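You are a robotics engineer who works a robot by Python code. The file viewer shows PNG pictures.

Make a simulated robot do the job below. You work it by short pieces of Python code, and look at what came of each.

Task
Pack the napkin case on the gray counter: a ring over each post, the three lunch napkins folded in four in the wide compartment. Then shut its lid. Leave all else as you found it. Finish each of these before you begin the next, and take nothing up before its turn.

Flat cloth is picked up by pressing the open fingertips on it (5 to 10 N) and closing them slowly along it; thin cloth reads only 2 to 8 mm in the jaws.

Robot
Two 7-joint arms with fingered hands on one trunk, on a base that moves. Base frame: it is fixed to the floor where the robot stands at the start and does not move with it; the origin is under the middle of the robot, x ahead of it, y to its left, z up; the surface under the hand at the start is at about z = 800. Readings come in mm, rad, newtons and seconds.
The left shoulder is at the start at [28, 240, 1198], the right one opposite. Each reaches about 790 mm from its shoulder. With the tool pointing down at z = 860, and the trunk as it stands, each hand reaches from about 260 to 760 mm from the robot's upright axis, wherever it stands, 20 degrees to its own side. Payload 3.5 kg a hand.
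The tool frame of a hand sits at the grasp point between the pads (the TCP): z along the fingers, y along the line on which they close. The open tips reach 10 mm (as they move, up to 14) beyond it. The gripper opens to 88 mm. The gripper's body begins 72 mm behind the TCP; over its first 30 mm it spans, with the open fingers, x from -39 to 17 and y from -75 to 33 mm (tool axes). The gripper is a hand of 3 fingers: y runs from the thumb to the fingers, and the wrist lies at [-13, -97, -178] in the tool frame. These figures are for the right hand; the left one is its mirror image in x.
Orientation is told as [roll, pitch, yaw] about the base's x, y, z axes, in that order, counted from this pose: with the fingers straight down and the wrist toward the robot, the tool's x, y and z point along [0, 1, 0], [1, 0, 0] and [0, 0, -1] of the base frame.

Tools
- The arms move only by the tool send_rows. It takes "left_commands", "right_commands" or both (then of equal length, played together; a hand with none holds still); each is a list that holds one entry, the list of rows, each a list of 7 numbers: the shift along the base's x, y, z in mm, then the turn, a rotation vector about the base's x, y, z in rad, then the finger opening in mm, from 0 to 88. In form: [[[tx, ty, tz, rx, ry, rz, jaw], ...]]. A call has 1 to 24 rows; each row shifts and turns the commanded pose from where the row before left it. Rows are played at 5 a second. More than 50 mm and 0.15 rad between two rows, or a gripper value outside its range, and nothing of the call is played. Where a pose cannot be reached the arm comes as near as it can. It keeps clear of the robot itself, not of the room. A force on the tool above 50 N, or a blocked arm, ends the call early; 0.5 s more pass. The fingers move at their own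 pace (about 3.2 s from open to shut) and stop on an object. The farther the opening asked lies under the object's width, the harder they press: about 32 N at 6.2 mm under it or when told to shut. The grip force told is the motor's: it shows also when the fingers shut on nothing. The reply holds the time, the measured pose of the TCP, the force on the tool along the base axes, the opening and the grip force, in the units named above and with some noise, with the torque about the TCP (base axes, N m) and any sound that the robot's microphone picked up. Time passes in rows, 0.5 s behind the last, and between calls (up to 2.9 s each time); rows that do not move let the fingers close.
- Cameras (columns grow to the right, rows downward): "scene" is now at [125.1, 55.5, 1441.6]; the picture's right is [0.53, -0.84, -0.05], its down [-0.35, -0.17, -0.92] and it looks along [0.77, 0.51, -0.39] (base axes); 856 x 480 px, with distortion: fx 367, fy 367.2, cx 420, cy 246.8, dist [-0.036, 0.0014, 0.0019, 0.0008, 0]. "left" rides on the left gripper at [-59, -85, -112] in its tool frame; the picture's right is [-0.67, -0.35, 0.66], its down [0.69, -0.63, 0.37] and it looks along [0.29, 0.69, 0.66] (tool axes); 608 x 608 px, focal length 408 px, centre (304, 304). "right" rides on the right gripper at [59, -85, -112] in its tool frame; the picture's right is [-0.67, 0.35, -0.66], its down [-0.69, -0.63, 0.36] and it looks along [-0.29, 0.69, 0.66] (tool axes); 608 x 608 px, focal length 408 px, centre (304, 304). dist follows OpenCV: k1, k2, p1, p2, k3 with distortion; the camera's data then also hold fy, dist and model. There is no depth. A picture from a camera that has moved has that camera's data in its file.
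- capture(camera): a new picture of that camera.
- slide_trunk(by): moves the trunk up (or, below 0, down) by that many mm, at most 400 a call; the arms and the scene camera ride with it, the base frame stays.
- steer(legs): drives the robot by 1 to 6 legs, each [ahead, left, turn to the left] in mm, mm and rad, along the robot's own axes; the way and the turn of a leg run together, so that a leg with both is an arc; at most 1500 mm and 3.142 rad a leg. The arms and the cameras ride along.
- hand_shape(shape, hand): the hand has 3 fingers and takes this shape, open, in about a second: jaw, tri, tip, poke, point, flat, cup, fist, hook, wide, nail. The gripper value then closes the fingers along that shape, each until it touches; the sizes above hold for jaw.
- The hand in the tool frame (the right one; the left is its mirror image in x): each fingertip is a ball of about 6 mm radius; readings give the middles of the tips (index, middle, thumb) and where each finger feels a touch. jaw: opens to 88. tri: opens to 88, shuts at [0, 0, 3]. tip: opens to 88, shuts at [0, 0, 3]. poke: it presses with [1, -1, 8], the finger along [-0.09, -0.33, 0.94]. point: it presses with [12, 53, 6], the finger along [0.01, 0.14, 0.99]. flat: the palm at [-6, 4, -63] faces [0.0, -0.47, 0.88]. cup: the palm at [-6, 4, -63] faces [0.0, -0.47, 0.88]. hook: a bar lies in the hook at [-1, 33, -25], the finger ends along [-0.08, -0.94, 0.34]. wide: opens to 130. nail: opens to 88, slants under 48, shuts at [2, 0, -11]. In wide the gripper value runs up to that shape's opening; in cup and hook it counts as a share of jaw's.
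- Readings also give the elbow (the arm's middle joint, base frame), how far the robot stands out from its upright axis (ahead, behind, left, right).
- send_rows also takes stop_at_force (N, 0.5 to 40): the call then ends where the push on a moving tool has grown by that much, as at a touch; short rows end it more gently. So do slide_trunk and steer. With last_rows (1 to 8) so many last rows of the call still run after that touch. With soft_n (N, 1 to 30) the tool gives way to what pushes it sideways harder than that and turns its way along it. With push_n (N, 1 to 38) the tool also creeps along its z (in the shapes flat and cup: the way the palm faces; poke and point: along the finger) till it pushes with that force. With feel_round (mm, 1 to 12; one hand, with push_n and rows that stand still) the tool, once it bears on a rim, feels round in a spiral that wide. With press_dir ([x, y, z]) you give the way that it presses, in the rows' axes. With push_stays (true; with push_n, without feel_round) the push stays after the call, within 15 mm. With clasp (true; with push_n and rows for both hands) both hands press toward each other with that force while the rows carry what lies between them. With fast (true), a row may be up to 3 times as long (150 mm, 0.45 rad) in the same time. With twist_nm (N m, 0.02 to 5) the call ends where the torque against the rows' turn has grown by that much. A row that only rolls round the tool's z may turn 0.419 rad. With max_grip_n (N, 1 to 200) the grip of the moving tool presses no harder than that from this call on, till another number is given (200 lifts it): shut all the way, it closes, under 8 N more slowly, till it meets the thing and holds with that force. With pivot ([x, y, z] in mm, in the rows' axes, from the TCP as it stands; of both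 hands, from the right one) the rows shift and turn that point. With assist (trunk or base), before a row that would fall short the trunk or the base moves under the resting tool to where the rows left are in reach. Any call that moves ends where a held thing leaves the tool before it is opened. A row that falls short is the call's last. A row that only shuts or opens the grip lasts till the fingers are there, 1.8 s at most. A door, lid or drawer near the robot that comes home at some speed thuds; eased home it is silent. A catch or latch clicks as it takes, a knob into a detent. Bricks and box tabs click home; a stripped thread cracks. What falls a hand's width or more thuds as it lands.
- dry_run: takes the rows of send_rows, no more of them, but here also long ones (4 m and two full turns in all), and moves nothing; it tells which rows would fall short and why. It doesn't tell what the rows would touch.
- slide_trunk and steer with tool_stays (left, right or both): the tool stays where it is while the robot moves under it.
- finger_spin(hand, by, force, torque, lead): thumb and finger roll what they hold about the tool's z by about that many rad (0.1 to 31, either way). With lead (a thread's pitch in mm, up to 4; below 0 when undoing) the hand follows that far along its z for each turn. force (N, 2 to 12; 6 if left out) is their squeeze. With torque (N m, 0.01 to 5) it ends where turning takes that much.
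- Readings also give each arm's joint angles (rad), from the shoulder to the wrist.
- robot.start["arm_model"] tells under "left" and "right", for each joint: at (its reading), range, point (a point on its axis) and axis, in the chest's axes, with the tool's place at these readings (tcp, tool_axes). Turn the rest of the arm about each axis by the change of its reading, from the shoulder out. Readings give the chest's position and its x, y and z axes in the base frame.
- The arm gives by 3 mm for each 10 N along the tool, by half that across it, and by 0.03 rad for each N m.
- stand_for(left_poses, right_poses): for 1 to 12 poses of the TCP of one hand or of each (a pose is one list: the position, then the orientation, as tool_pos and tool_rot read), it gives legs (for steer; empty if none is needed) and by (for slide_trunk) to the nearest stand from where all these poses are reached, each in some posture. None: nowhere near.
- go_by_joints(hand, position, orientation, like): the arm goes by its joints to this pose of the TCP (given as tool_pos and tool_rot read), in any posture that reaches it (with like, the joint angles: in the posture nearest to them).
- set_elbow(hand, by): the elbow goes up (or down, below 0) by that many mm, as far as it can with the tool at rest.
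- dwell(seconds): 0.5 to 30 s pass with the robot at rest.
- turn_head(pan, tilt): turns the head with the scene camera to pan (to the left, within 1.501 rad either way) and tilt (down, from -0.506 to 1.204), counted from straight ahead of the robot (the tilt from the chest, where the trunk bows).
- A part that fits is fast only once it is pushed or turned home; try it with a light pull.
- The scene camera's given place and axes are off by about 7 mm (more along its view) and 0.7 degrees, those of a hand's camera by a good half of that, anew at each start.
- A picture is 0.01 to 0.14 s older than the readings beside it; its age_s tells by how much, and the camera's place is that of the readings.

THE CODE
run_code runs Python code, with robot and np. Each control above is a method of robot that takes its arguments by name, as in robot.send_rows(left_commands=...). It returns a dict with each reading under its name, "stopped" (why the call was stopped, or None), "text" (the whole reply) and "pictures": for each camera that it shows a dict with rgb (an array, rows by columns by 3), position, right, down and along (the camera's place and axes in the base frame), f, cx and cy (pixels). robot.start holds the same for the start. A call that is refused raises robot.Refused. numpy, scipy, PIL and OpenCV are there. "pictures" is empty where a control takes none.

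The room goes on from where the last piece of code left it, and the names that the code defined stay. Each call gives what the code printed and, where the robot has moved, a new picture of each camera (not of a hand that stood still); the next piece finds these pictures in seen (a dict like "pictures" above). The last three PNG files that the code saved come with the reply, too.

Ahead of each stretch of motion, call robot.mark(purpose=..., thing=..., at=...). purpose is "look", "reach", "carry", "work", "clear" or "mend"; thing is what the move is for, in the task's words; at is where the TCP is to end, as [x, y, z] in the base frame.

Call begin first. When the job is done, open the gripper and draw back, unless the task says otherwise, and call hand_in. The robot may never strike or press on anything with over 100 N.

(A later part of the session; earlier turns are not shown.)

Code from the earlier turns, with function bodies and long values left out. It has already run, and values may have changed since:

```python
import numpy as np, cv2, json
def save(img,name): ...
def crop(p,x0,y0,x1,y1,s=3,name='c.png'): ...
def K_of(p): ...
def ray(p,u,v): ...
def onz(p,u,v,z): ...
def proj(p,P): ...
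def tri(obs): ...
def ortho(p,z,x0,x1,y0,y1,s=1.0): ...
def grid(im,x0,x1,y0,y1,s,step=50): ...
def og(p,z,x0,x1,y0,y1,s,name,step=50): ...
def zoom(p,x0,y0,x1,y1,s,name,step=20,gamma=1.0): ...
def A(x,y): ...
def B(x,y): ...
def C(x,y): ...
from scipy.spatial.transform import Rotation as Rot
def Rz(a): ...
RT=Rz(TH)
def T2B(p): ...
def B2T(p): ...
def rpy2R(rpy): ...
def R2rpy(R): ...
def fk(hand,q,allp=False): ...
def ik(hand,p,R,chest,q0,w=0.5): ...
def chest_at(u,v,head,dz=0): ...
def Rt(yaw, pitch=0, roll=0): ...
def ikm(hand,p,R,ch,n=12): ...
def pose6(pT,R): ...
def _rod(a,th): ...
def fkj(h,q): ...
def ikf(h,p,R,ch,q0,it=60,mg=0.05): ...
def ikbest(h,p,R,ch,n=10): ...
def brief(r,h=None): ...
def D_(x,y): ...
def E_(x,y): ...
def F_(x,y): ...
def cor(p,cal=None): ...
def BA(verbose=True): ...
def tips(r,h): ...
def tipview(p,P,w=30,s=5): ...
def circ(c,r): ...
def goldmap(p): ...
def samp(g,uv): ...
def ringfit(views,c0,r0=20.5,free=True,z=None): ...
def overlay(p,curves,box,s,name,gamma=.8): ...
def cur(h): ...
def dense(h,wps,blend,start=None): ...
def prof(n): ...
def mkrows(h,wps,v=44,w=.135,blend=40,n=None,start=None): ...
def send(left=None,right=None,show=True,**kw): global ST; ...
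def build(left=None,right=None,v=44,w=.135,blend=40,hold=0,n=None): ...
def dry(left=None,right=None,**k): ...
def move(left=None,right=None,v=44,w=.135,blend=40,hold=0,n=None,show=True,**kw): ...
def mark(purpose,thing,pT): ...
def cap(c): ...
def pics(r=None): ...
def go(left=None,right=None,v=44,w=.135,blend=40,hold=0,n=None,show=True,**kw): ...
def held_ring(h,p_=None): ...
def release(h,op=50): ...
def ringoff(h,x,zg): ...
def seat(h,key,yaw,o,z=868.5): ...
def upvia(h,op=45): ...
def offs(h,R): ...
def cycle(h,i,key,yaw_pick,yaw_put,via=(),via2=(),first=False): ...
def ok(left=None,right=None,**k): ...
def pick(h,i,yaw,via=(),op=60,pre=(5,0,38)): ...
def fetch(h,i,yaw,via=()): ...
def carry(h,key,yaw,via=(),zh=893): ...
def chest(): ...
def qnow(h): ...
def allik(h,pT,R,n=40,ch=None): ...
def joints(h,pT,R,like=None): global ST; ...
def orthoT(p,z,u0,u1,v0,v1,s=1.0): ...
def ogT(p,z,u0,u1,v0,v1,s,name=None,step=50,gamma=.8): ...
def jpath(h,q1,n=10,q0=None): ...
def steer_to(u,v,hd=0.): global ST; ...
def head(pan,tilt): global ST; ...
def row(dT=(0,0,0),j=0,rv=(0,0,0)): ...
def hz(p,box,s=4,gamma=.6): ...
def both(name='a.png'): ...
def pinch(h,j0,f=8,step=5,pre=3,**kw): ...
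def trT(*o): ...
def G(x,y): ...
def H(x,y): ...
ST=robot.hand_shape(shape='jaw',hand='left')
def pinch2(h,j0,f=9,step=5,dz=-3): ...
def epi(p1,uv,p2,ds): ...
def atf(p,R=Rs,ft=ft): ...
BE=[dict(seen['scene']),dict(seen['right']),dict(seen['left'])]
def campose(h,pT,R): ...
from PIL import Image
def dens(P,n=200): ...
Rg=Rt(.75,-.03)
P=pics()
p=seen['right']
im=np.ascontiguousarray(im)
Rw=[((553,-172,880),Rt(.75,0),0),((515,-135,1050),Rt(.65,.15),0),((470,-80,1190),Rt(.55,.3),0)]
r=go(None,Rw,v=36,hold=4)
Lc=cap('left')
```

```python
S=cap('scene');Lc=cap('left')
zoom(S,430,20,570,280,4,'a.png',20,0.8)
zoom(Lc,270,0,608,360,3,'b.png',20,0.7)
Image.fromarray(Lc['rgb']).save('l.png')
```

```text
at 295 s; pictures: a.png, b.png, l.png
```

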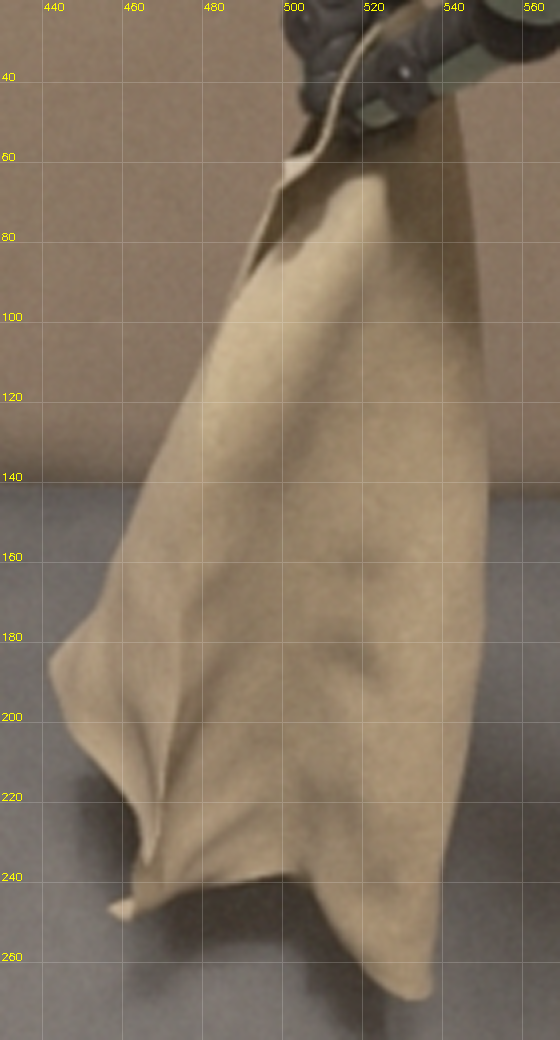

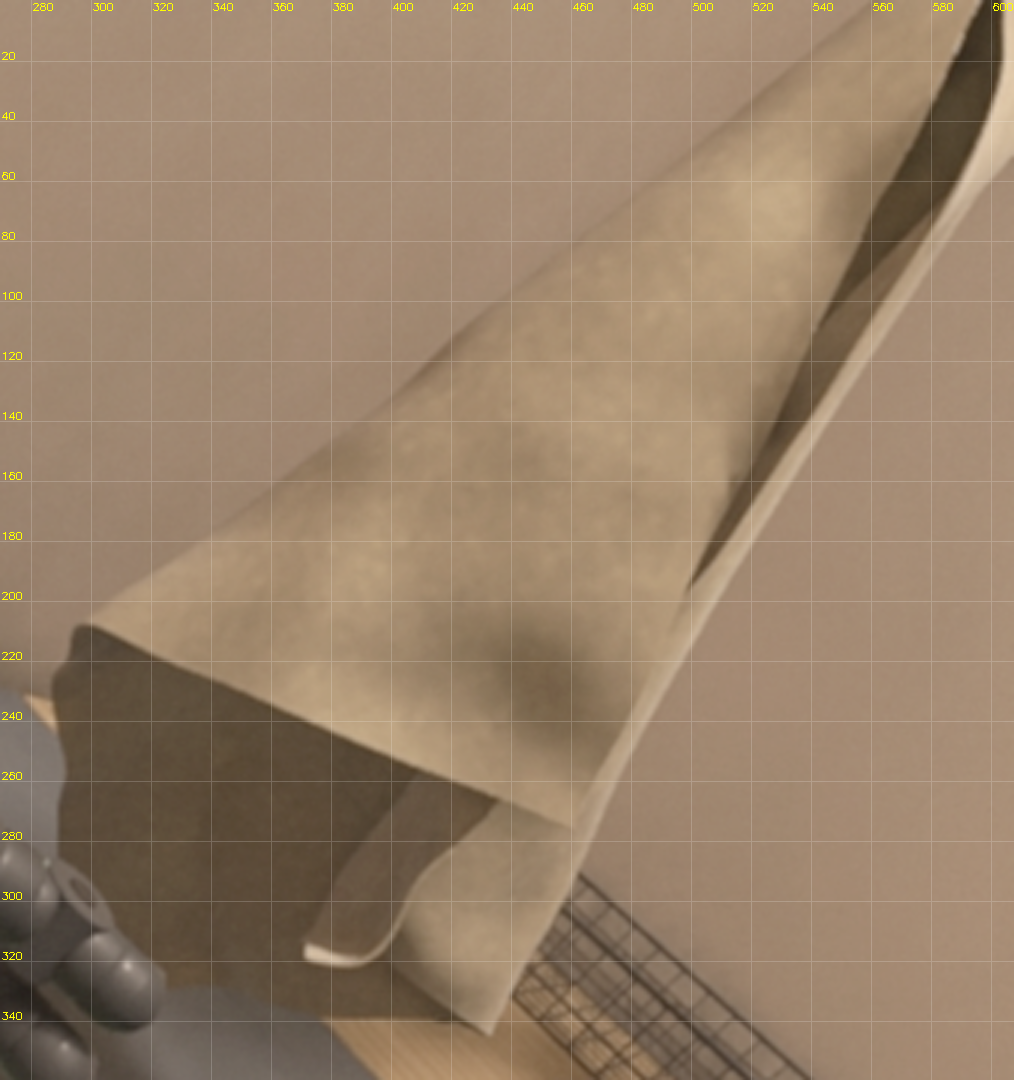

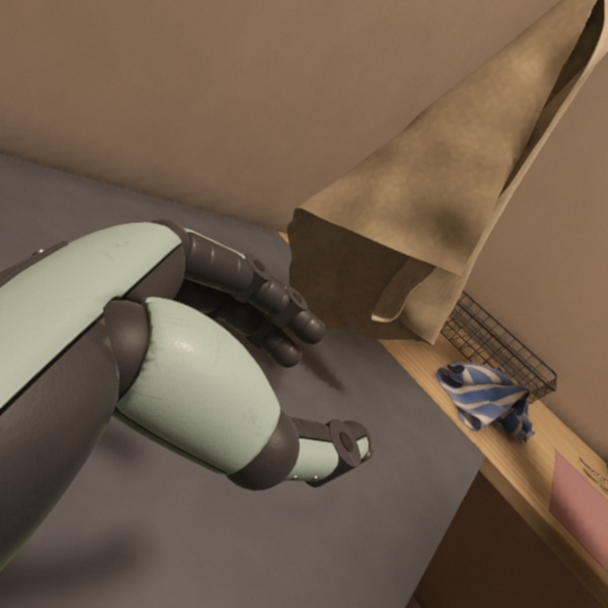

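```python
def both():
    a=cap('scene');b=cap('left');return a,b
for nm,s_,l_ in [('C1',(466.5,235),(461,275)),('C2',(457,247),(372,317)),('back',(442,186),(297,208)),('right',(535,268),(433,344)),('x',(503,238),(410,292))]:
    print(nm,trT((S,*s_),(Lc,*l_)))
S2,L2=both()
zoom(S2,430,160,560,280,7,'a.png',10,0.8)
zoom(L2,270,180,500,360,4,'b.png',20,0.6)
R2=cap('right');Image.fromarray(R2['rgb']).save('r.png')
```

```text
C1 (array([419.8, -54.1, 978.8]), [0.2, 0.4])
C2 (array([441.7, -47.5, 917.2]), [0.9, 1.8])
back (array([531.6, -23.9, 939.7]), [1.0, 2.2])
right (array([ 415.4, -153.4,  909.8]), [0.5, 0.7])
x (array([ 448.6, -107.5,  936.3]), [2.1, 3.5])
at 295 s; pictures: a.png, b.png, r.png
```

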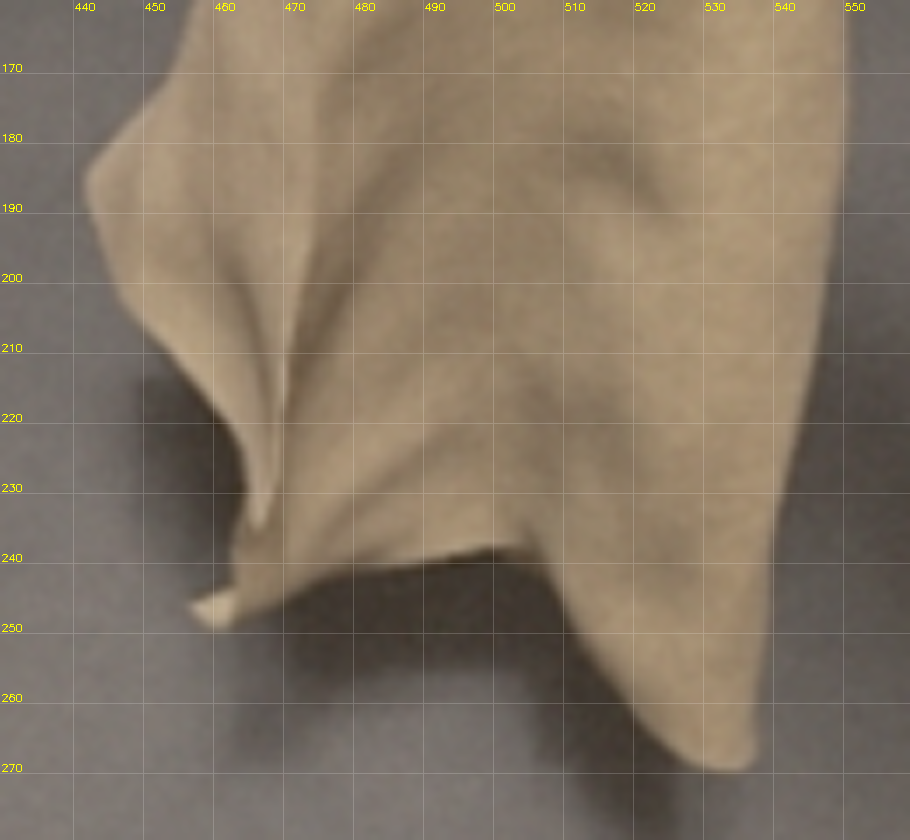

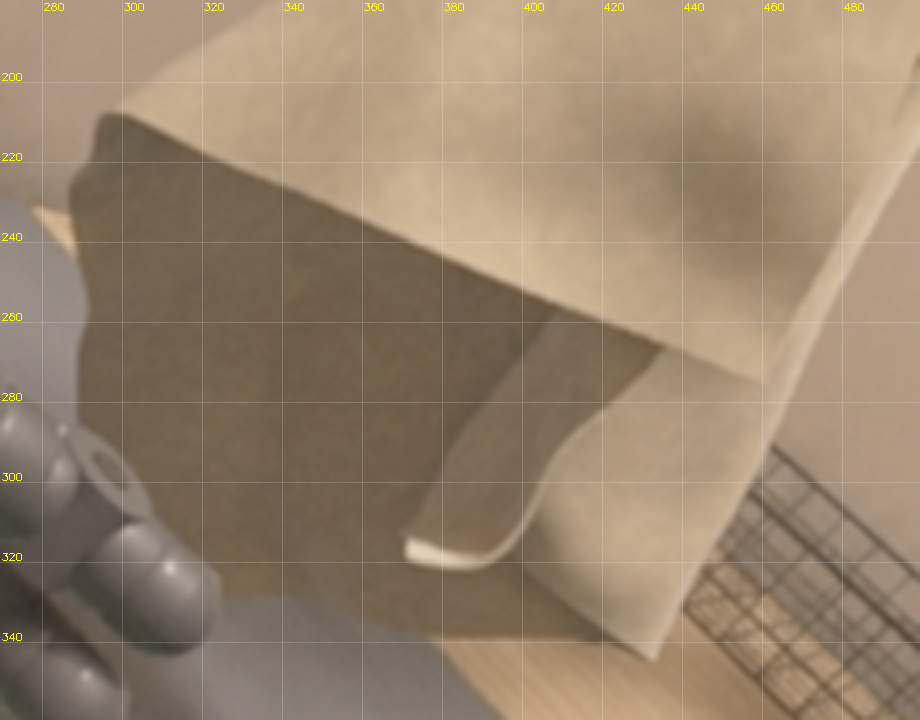

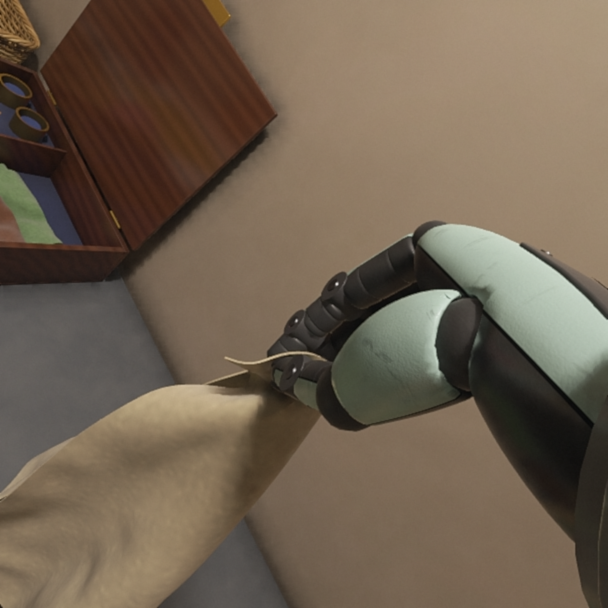

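```python
def match(pa,ea,pb,eb,k=10):
    A=dens(ea,k);B=dens(eb,120)
    for x,y in A:
        c=[(sum(trT((pa,x,y),(pb,*b))[1]),j) for j,b in enumerate(B)]
        m=min(c);print(round(x),round(y),'->',B[m[1]].round(1),trT((pa,x,y),(pb,*B[m[1]])))
match(L2,[(371,319),(380,321),(390,320.5),(398,313),(403,302),(410,290),(422,279),(435,266)],S2,[(457,247),(461,249.5),(464,247.5),(470,245.5),(477,242),(490,240),(503,237.5),(510,246)],9)
print()
match(L2,[(371,313),(378,298),(390,280),(410,257)],S2,[(456,246),(462,243),(462.5,237),(465,228),(470,210),(474,190)],4)
zoom(S2,450,225,490,255,20,'a.png',5,0.8)
zoom(L2,355,270,425,335,12,'b.png',10,0.6)
```

```text
371 319 -> [470.4 245.3] (array([448.1, -66.9, 910.1]), [0.0, 0.0])
382 321 -> [457.9 248.5] (array([435.6, -48.5, 920.8]), [0.1, 0.0])
393 319 -> [462.5 248.6] (array([432.6, -54.2, 926.1]), [0.1, 0.0])
400 310 -> [472.7 244.2] (array([436.9, -67.4, 931. ]), [0.1, 0.0])
404 299 -> [500.2 237.6] (array([ 449.7, -105.1,  930.6]), [0.2, 0.1])
410 290 -> [499.3 237.7] (array([ 447.9, -101.9,  938.7]), [4.1, 2.5])
419 282 -> [500.2 237.6] (array([ 445.3, -101.3,  946.8]), [6.9, 4.2])
427 274 -> [500.2 237.6] (array([442. , -99.4, 955.1]), [9.3, 5.6])
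435 266 -> [499.8 237.6] (array([439.4, -96.8, 962.8]), [12.5, 7.6])

371 313 -> [462.1 242.6] (array([447.6, -54.6, 917.2]), [0.1, 0.1])
381 293 -> [463.2 233.3] (array([452.3, -54.7, 933.3]), [0.1, 0.1])
395 274 -> [465.8 225.6] (array([454.5, -56.8, 949.1]), [0.2, 0.1])
410 257 -> [468.  218.2] (array([455. , -58.1, 964.9]), [0.2, 0.1])
at 295 s; pictures: a.png, b.png
```

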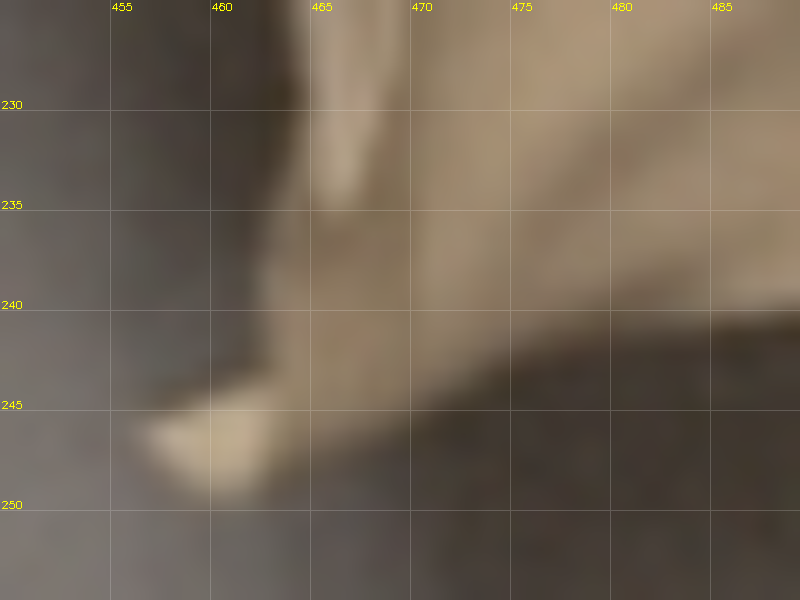

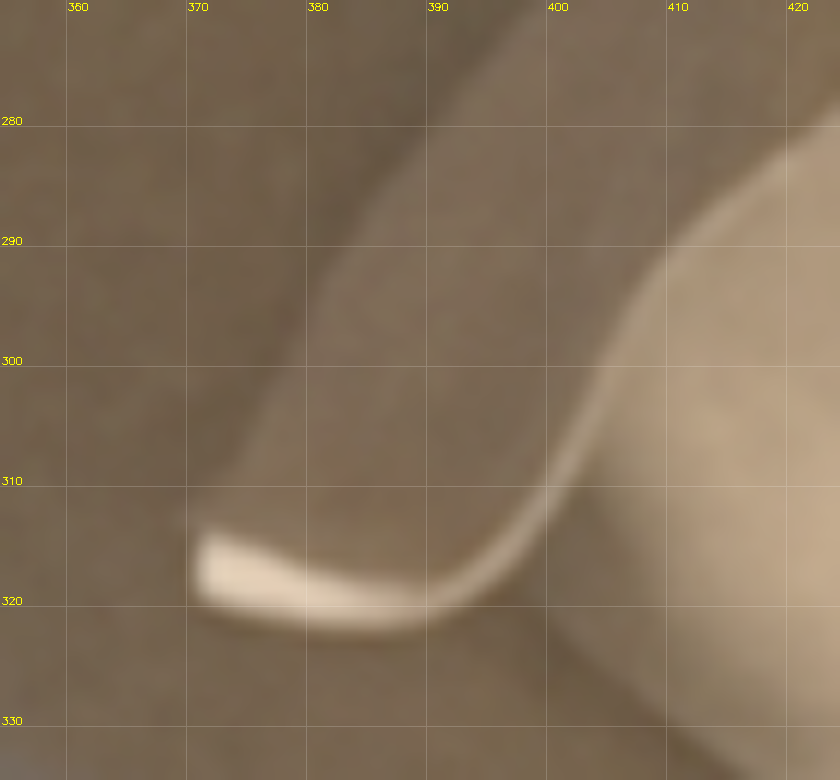

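```python
Rl=Rt(-.25,0,-1.58)
Lw=[((452,0,936),Rl,38),((446,-64,939),Rl,38)]
print(ok(Lw,None,v=24,blend=25))
mark('reach','beige lunch napkin',(446,-64,939))
r=go(Lw,None,v=24,blend=25,hold=2)
print([B2T(t).round(1) for t in tips(r,'left')])
S3,L3=both()
zoom(S3,400,170,560,290,6,'a.png',10,0.8)
zoom(L3,220,230,460,500,4,'b.png',20,0.6)
```

```text
OK
left T [445.4 -64.2 939.1] rpyT [-1.578 -0.002 -0.253] F [ 0.9 -0.1  2.8] gap 37.4 grip 0.1 q [0.581, 0.679, -0.922, 1.906, 2.248, -0.112, 0.136]
left joints allow a turn about the tool's z of: [1.745, -2.443]
[array([468.1, -73.4, 943.9]), array([469.1, -73.9, 930.2]), array([420.5, -59.9, 938.9])]
at 297 s; pictures: scene, left, a.png, b.png
```

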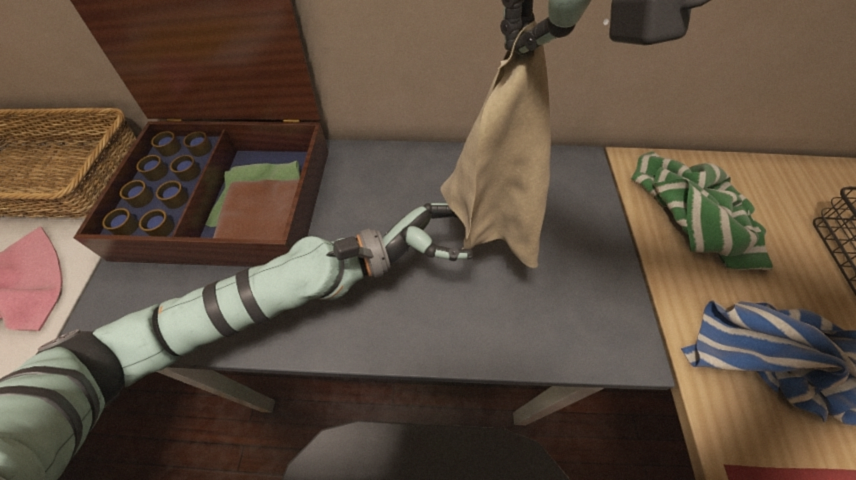

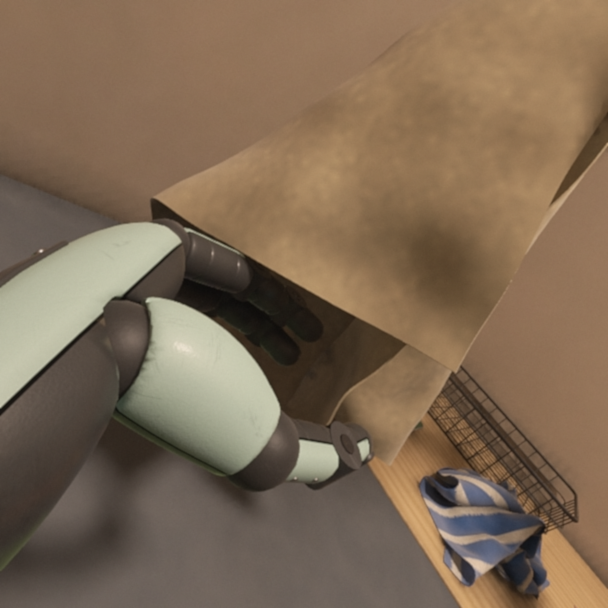

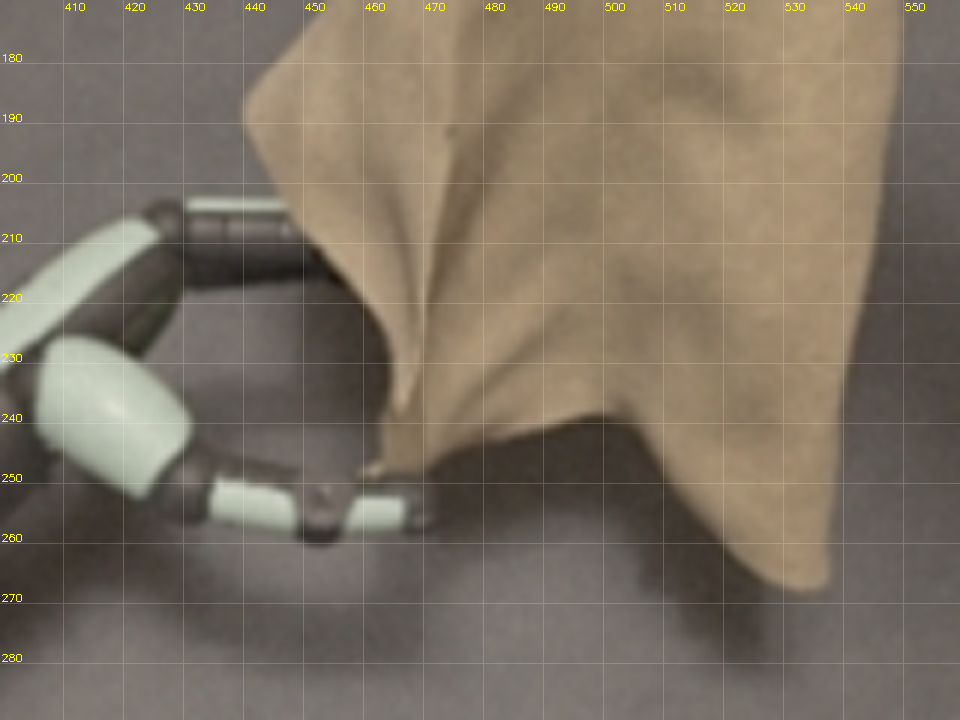

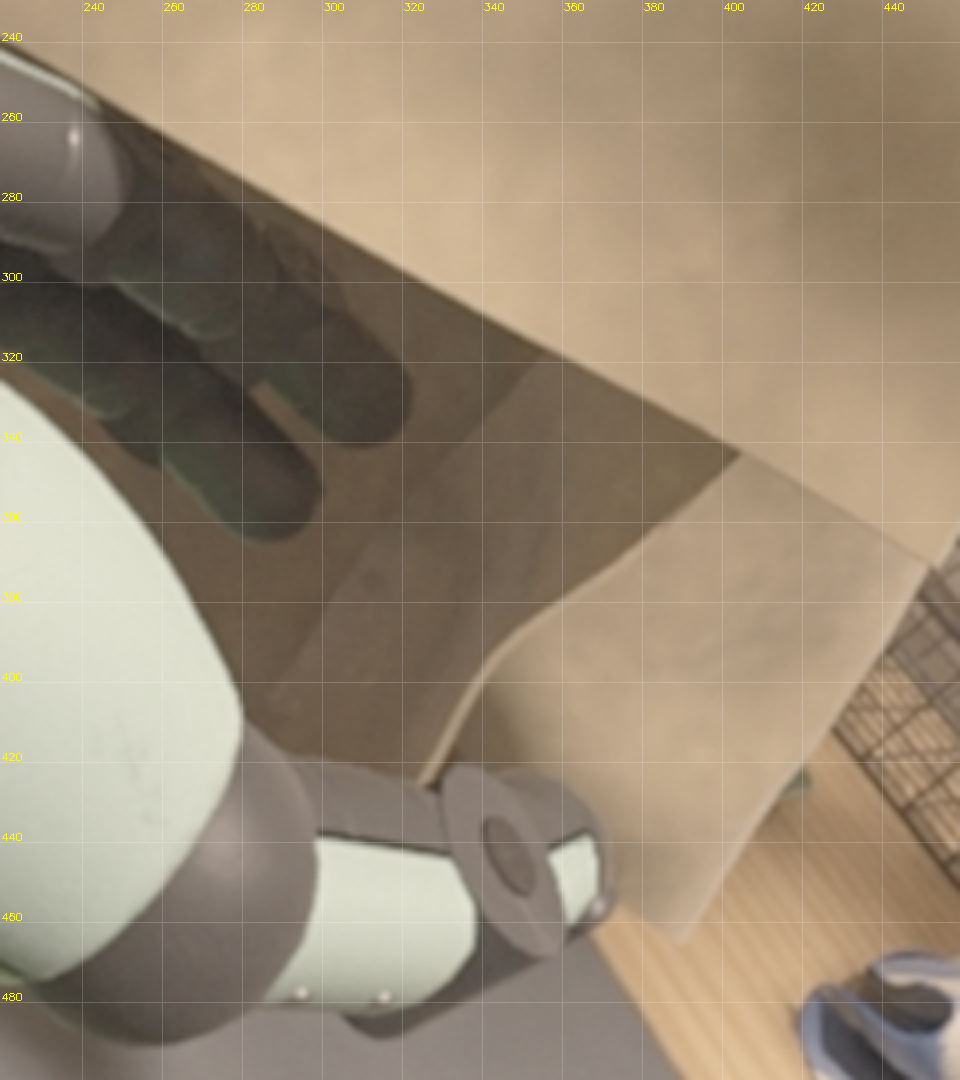

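```python
r=send(left=[row(j=j) for j in (30,22,14,6,0,0,0,0)])
print(r['left_fingertips'],r['left_finger_gap'])
S3,L3=both()
zoom(S3,400,170,560,290,6,'a.png',10,0.8)
zoom(L3,220,230,460,500,4,'b.png',20,0.6)
```

```text
left T [445.6 -64.1 939. ] rpyT [-1.578 -0.002 -0.253] F [0.9 0.5 3.2] gap 3.0 grip 20.1 q [0.579, 0.679, -0.922, 1.906, 2.248, -0.112, 0.136]
left joints allow a turn about the tool's z of: [1.745, -2.443]
[[-7.5, 4.4, 2.4], [8.6, 2.8, -0.1], [-0.5, 3.1, -2.2]] 3.0
at 301 s; pictures: scene, left, a.png, b.png
```

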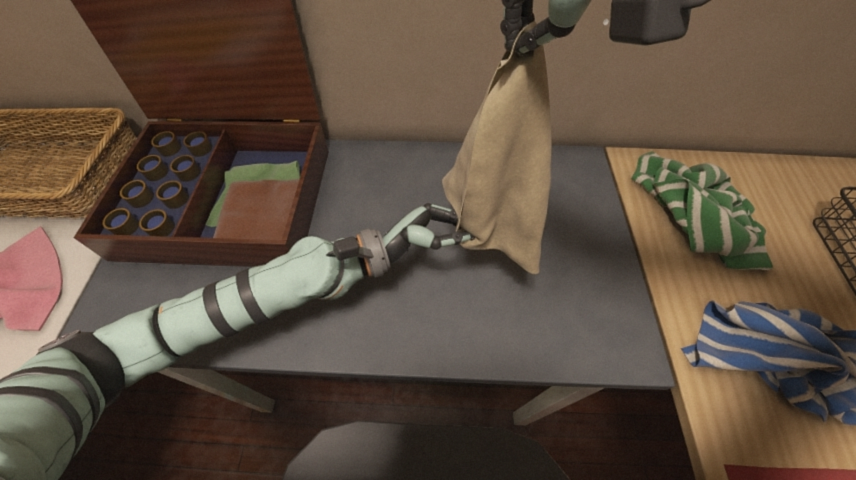

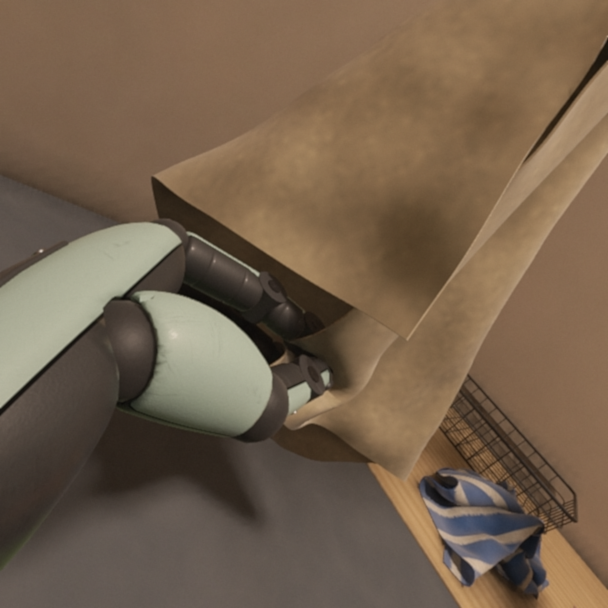

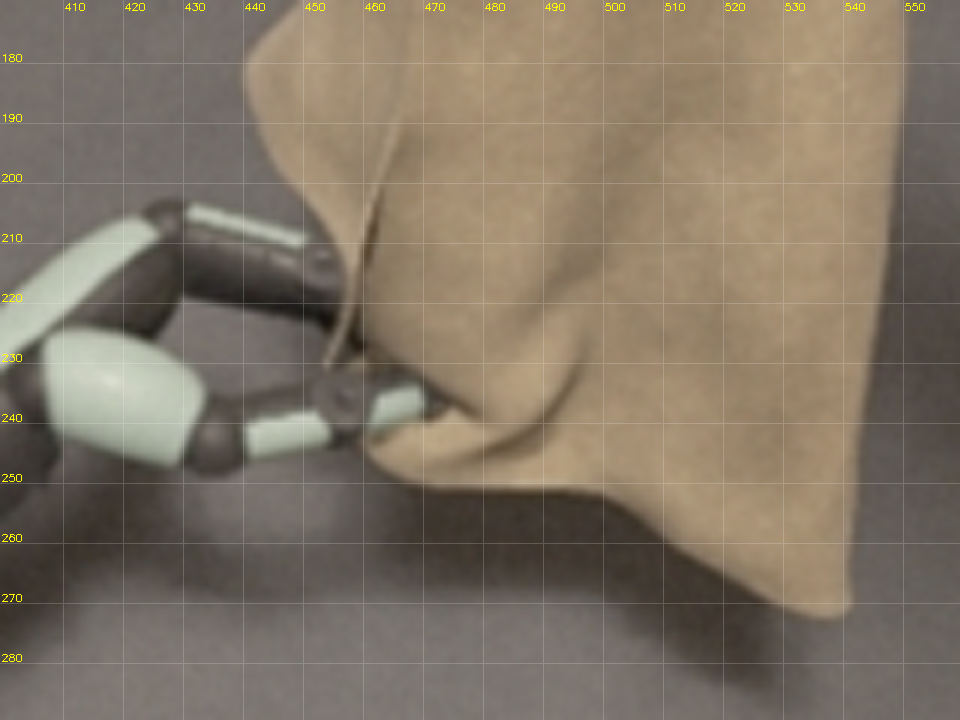

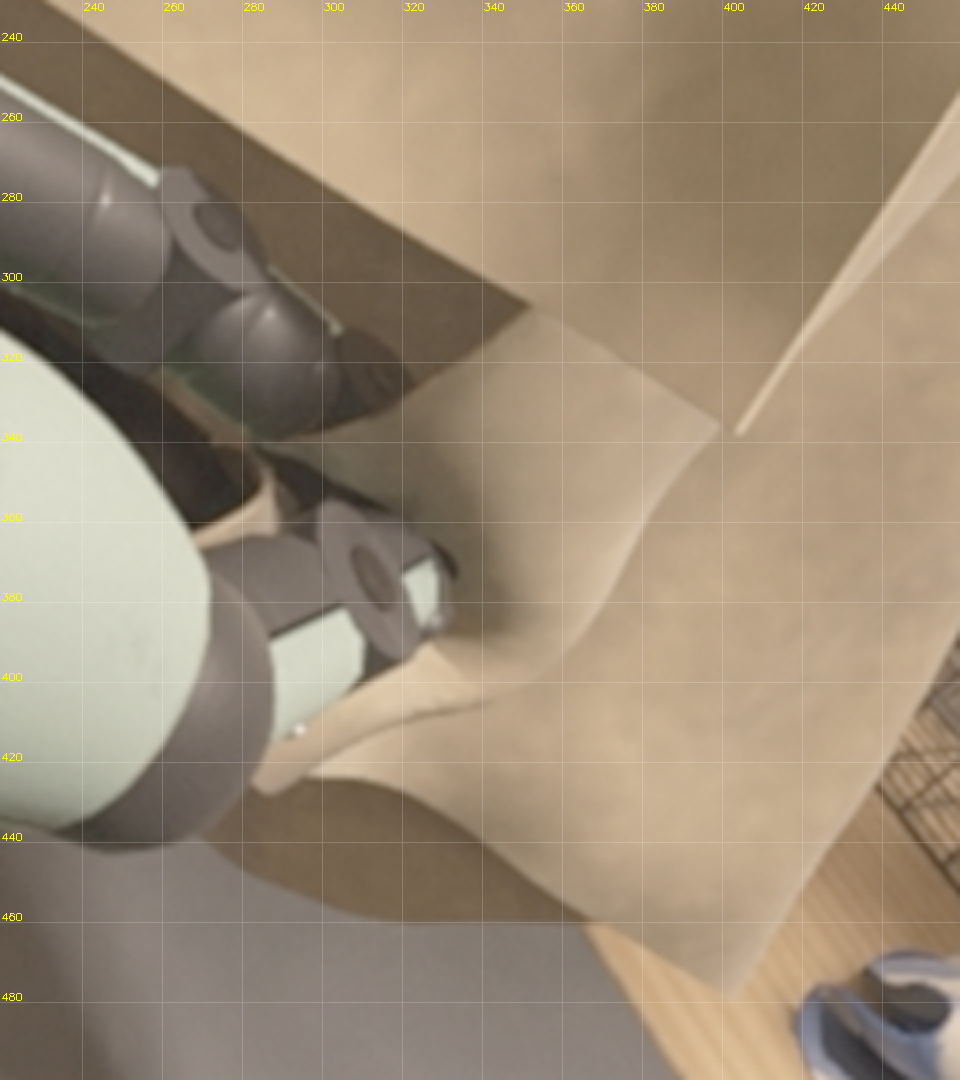

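```python
from scipy.interpolate import PchipInterpolator
from scipy.spatial.transform import Slerp
def RW(yaw,pitch=0,roll=0,pw=0): return RT@Rot.from_rotvec([0,-pw,0]).as_matrix()@RT.T@Rt(yaw,pitch,roll)
def keyrows(h,keys,ns,start=None):
    p0,R0=start or cur(h)
    ps=[np.array(p0,float)]+[np.array(k[0],float) for k in keys];Rs=[R0]+[k[1] for k in keys]
    ts=np.r_[0,np.cumsum(ns)];tt=np.arange(ts[-1]+1)
    P=PchipInterpolator(ts,np.array(ps))(tt);Q=Slerp(ts,Rot.from_matrix(np.array(Rs)))(tt)
    rows=[]
    for i in range(1,len(tt)):
        j=keys[int(np.searchsorted(ts,i)-1)][2]
        rows.append([*map(float,T2B(P[i]-P[i-1])),*map(float,(Q[i]*Q[i-1].inv()).as_rotvec()),float(j)])
    return rows,P
def plan2(KL,KR,ns):
    a,Pa=keyrows('left',KL,ns);b,Pb=keyrows('right',KR,ns)
    print('dist',np.linalg.norm(Pa-Pb,axis=1).round(0))
    A=np.array(a+b);print('max step',np.linalg.norm(A[:,:3],axis=1).max().round(1),np.linalg.norm(A[:,3:6],axis=1).max().round(3))
    if len(a)<=24: print(robot.dry_run(left_commands=[a],right_commands=[b])['text'][:400])
    return a,b
KL=[((395,-50,950),Rt(-.25,0,-1.45),0),((380,45,985),Rt(-.15,0,-.95),0),((400,126,1090),Rt(0,0,-.25),0)]
KR=[((468,-85,1168),Rt(.55,.3),0),((445,-100,1135),Rt(.7,.3),0),((400,-112,1090),Rt(1.35,.25),0)]
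a,b=plan2(KL,KR,[4,6,8])
```

```text
dist [250. 246. 242. 238. 233. 227. 222. 219. 218. 219. 219. 218. 217. 218.
 219. 222. 226. 231. 238.]
max step 20.5 0.089
left hand would fall short: row 10, 11, 12, 13, 14, 15, 16, 17, 18 (row 10: joint 4 at its end (1 is at the shoulder); short by 9.0 mm and 0.052 rad; another posture of the arm reaches the last pose; with assist the robot looks for a place from which the rows are in reach)
left fingertips at the last pose, as now bent (base frame): [[337.0, 260.0, 1087.0], [329.0, 272.0, 1086.0], [331.0, 264.0, 10
at 304 s; pictures: scene
```

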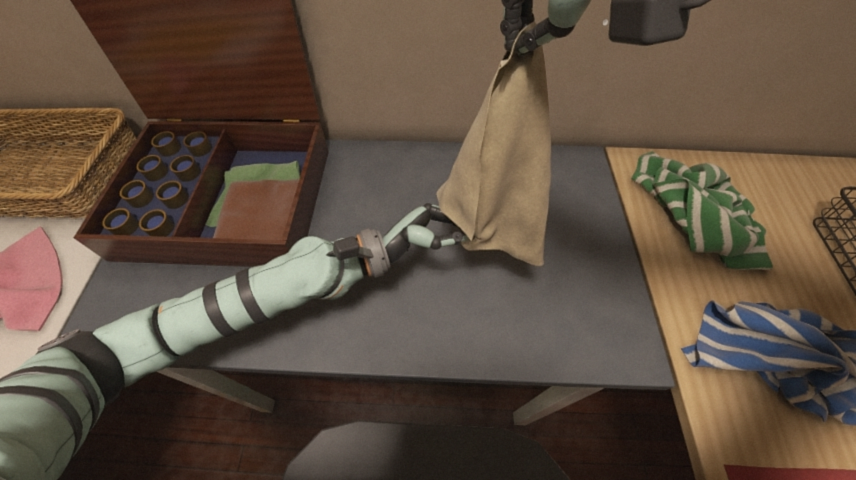

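```python
def dr(a=None,b=None):
    kw={}
    def sq(rows):
        while len(rows)>24:
            new=[]
            for i in range(0,len(rows),2):
                g=rows[i:i+2];R_=Rot.identity()
                for x in g: R_=Rot.from_rotvec(x[3:6])*R_
                new.append([*map(float,np.sum([x[:3] for x in g],0)),*map(float,R_.as_rotvec()),g[-1][6]])
            rows=new
        return rows
    if a: kw['left_commands']=[sq(a)]
    if b: kw['right_commands']=[sq(b)]
    t=robot.dry_run(**kw)['text']
    return 'OK' if 'every row is in reach' in t else ' || '.join(l[:190] for l in t.split('\n') if 'short' in l)
for uf,pl in [(400,0),(420,0),(440,0),(420,-.15)]:
    KL=[((425,-50,950),Rt(-.25,0,-1.45),0),((425,45,985),Rt(-.15,pl/2,-.95),0),((uf,126,1090),Rt(0,pl,-.25),0)]
    KR=[((497,-85,1168),Rt(.55,.3),0),((485,-100,1135),Rt(.7,.3),0),((uf,-112,1090),Rt(1.35,.25),0)]
    a,_=keyrows('left',KL,[4,6,8]);b,_=keyrows('right',KR,[4,6,8])
    print(uf,pl,dr(a,b))
print(ST['left_elbow'],ST['chest position'],ST['trunk travel left (down, up)'])
```

```text
400 0 left hand would fall short: row 14, 15, 16, 17, 18 (row 14: joint 3, 4, 5 at its end (1 is at the shoulder); short by 18.0 mm and 0.087 rad; another posture of the arm reaches the last pose;
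420 0 OK
440 0 OK
420 -0.15 OK
[91.0, 438.0, 941.0] [51.0, 0.0, 1159.8] [-234.0, 220.0]
at 305 s; pictures: scene
```

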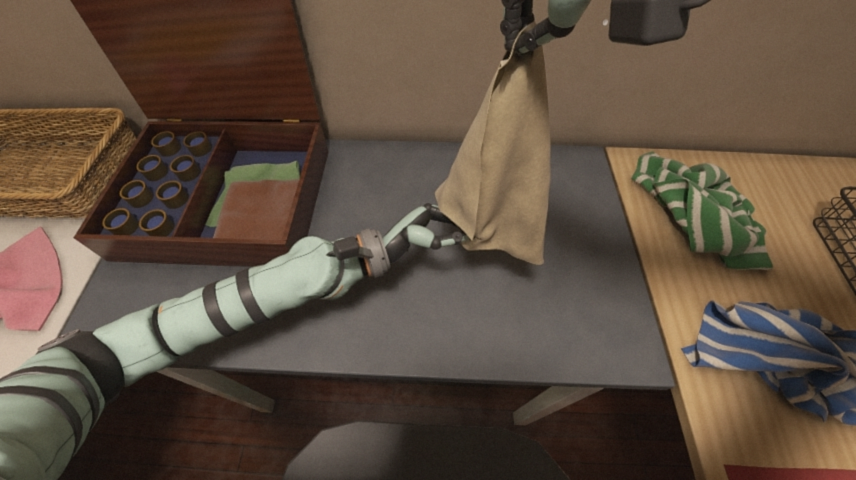

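```python
KL=[((425,-50,950),Rt(-.25,0,-1.45),0),((425,45,985),Rt(-.15,0,-.95),0),((422,126,1095),Rt(0,0,-.25),0)]
KR=[((497,-85,1168),Rt(.55,.3),0),((485,-100,1135),Rt(.7,.3),0),((422,-112,1095),Rt(1.35,.25),0)]
KL2=[((520,126,975),Rt(0,0,-.2),0),((640,126,885),Rt(0,0,-.2),0),((540,126,905),Rt(0,.3,-.2),0),((430,126,824),Rt(0,.6,-.2),0)]
KR2=[((520,-112,975),Rt(1.35,.2),0),((640,-112,885),Rt(1.35,.15),0),((540,-112,905),Rt(1.35,.15),0),((430,-112,820),Rt(1.35,.1),0)]
a,_=keyrows('left',KL+KL2,[3,4,5,3,3,3,3]);b,_=keyrows('right',KR+KR2,[3,4,5,3,3,3,3])
print(dr(a,b))
a,b=plan2(KL,KR,[4,7,9])
```

```text
OK
dist [250. 245. 241. 238. 232. 226. 221. 217. 216. 216. 217. 217. 217. 217.
 217. 218. 219. 222. 226. 231. 238.]
max step 17.3 0.079
every row is in reach
left fingertips at the last pose, as now bent (base frame): [[357.0, 268.0, 1092.0], [350.0, 280.0, 1091.0], [352.0, 272.0, 1097.0]]
right fingertips at the last pose, as now bent (base frame): [[427.0, 54.0, 1094.0], [442.0, 55.0, 1095.0], [434.0, 49.0, 1095.0]]
at 305 s; pictures: scene
```

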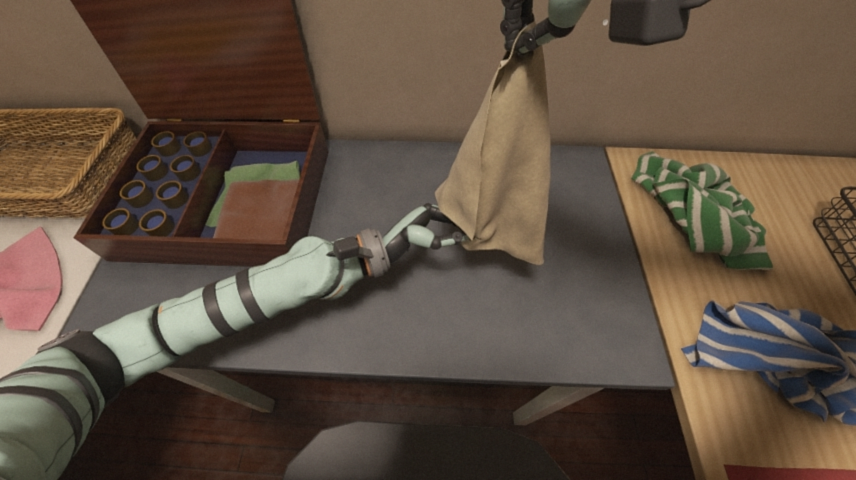

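```python
mark('work','beige lunch napkin',(422,126,1095))
r=send(a+[row(j=0)]*3,b+[row(j=0)]*3)
print(r['stopped'])
```

```text
left T [ 422.4  125.5 1095.1] rpyT [-0.253  0.     0.   ] F [-1.5 -2.7 -1.4] gap 2.6 grip 20.0 q [1.11, 1.045, -0.363, 2.484, 2.066, -2.286, 2.311]
right T [ 422.1 -111.7 1094.7] rpyT [ 0.002 -0.25   1.353] F [0.8 1.4 0.4] gap 2.6 grip 20.3 q [1.492, 1.429, -1.065, 2.253, 2.25, -0.841, -0.038]
left joints allow a turn about the tool's z of: [2.094, -0.524] | right joints allow a turn about the tool's z of: [2.793, -1.047]
None
at 310 s; pictures: scene, right, left
```

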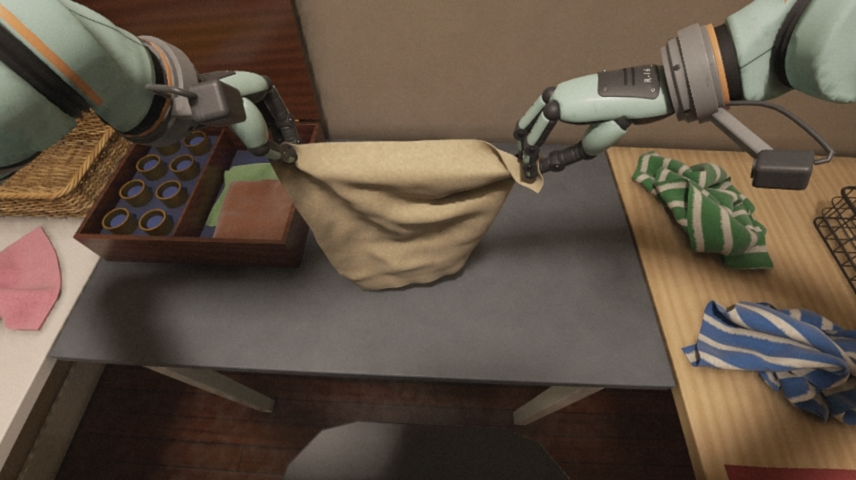

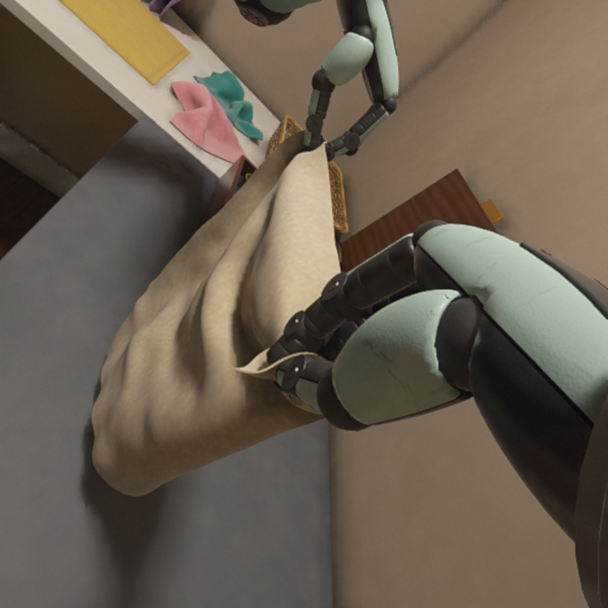

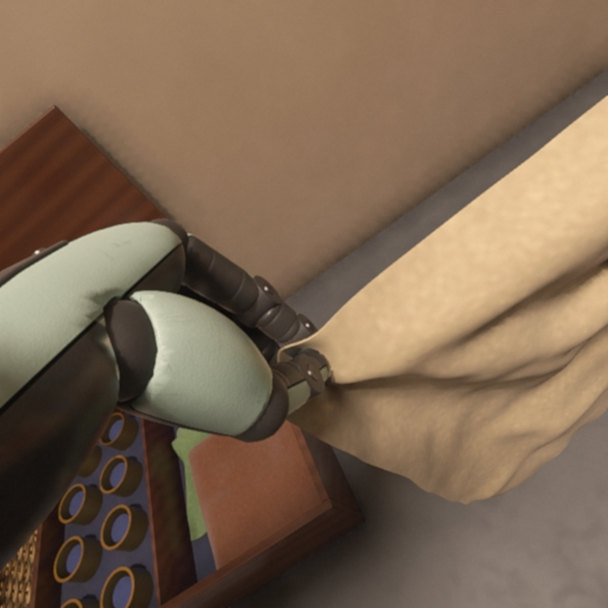

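```python
S4=cap('scene');L4=cap('left');R4=cap('right')
zoom(S4,260,120,560,310,4,'a.png',20,0.8)
zoom(R4,70,120,370,520,3,'b.png',20,0.8)
print(trT((S4,366,290),(L4,468,502)))
print(trT((S4,460,273),(R4,128,495)))
for z in (800,820,850): print(z,B2T(onz(cor(S4),366,290,z)).round(),B2T(onz(cor(S4),460,273,z)).round(),B2T(onz(cor(R4),125,494,z)).round(),B2T(onz(cor(R4),93,430,z)).round(),B2T(onz(cor(L4),468,502,z)).round())
```

```text
(array([448.4, 113.6, 733.6]), [5.8, 10.3])
(array([474.5, -58.2, 811.6]), [10.2, 21.2])
800 [424.  92. 800.] [462. -62. 800.] [494. -47. 800.] [444.  -4. 800.] [429. 119. 800.]
820 [414.  88. 820.] [451. -60. 820.] [486. -55. 820.] [438. -15. 820.] [424. 118. 820.]
850 [401.  82. 850.] [435. -58. 850.] [474. -68. 850.] [430. -31. 850.] [418. 116. 850.]
at 312 s; pictures: a.png, b.png
```

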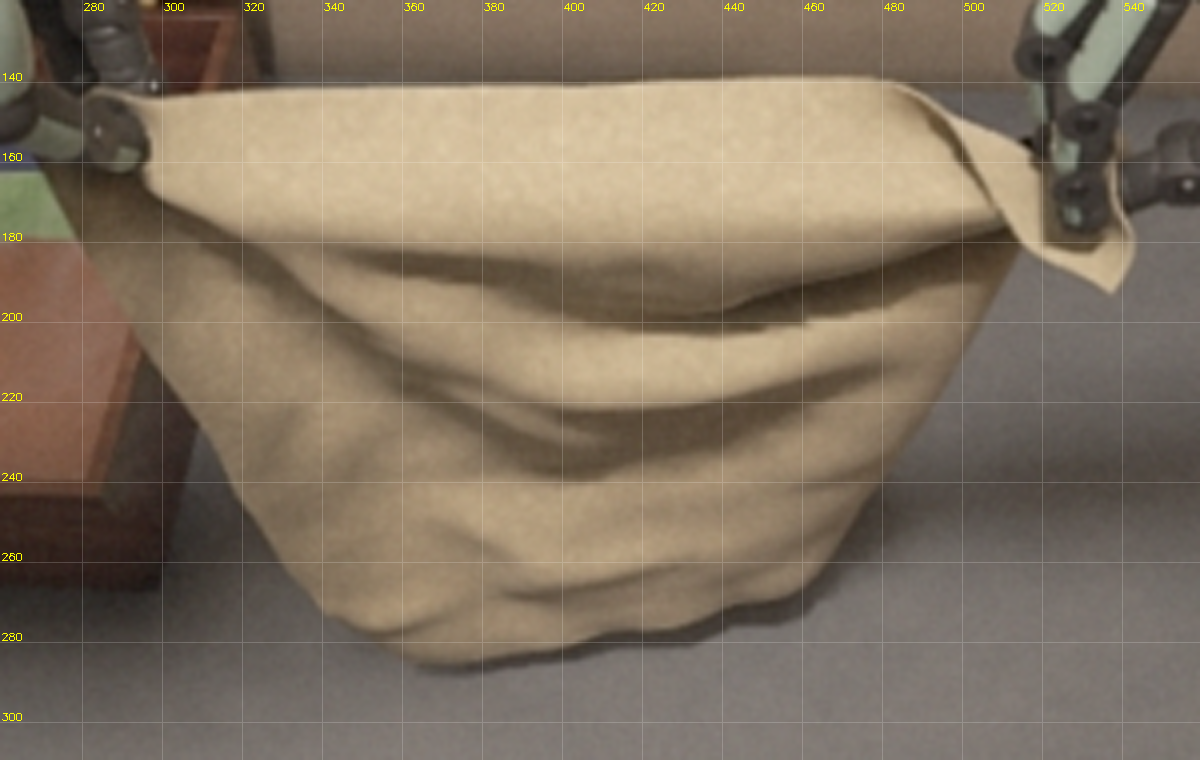

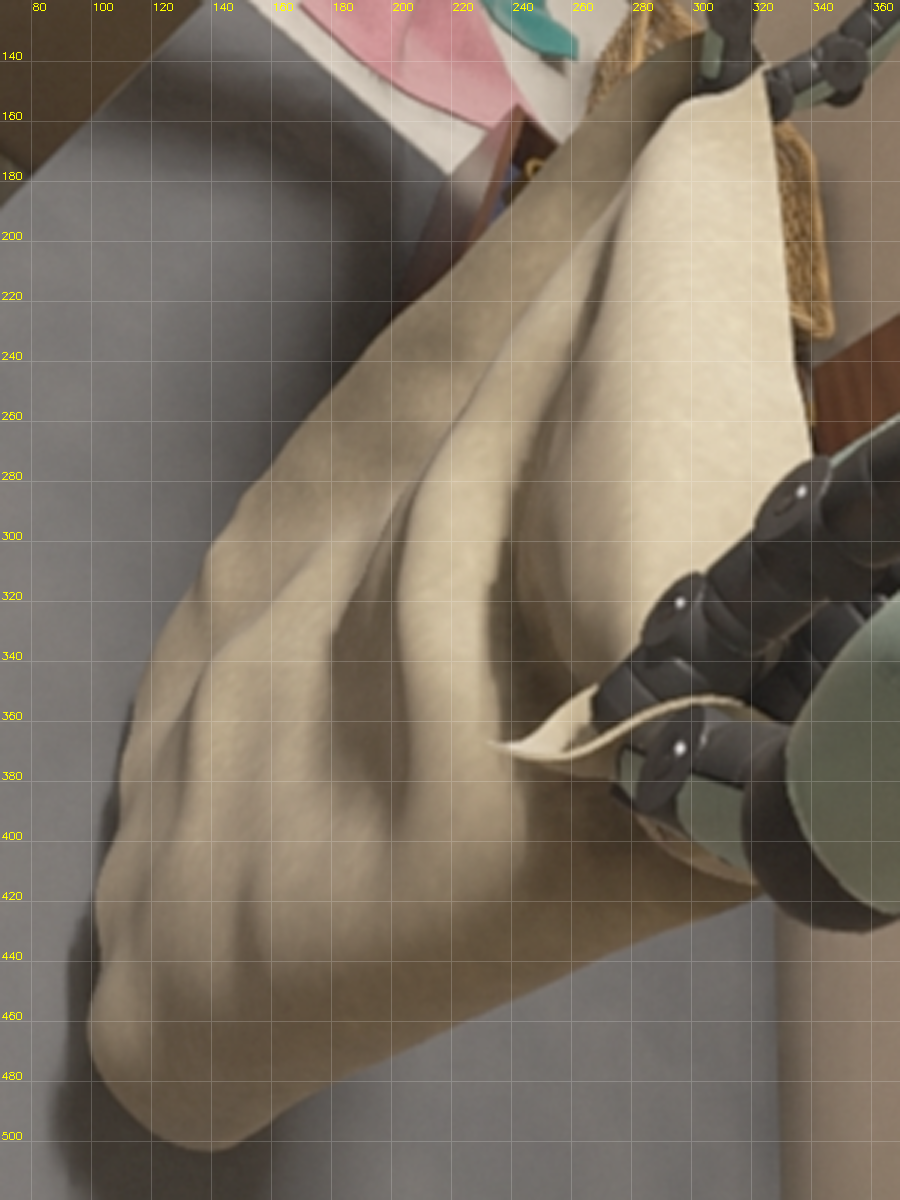

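```python
KL=[((430,134,1145),Rt(0,0,-.25),0)]
KR=[((428,-118,1145),Rt(1.35,.25),0)]
a,b=plan2(KL,KR,[5])
mark('work','beige lunch napkin',(430,134,1145))
if dr(a,b)=='OK': r=send(a+[row(j=0)]*5,b+[row(j=0)]*5)
```

```text
dist [237. 240. 243. 246. 249. 252.]
max step 10.2 0.001
every row is in reach
left fingertips at the last pose, as now bent (base frame): [[362.0, 279.0, 1142.0], [352.0, 290.0, 1142.0], [356.0, 282.0, 1147.0]]
right fingertips at the last pose, as now bent (base frame): [[435.0, 50.0, 1145.0], [450.0, 51.0, 1146.0], [442.0, 46.0, 1146.0]]
left T [ 429.4  133.2 1145.3] rpyT [-0.253  0.002 -0.002] F [-1.6 -3.1 -2.4] gap 2.6 grip 19.8 q [1.255, 1.114, -0.339, 2.382, 2.218, -2.283, 2.278]
right T [ 428.3 -117.7 1145.7] rpyT [ 0.002 -0.251  1.353] F [ 0.4  3.4 -2.1] gap 2.6 grip 20.0 q [1.599, 1.445, -1.026, 2.169, 2.431, -0.967, -0.038]
left joints allow a turn about the tool's z of: [1.92, -1.571] | right joints allow a turn about the tool's z of: [2.793, -0.873]
at 314 s; pictures: scene, right, left
```

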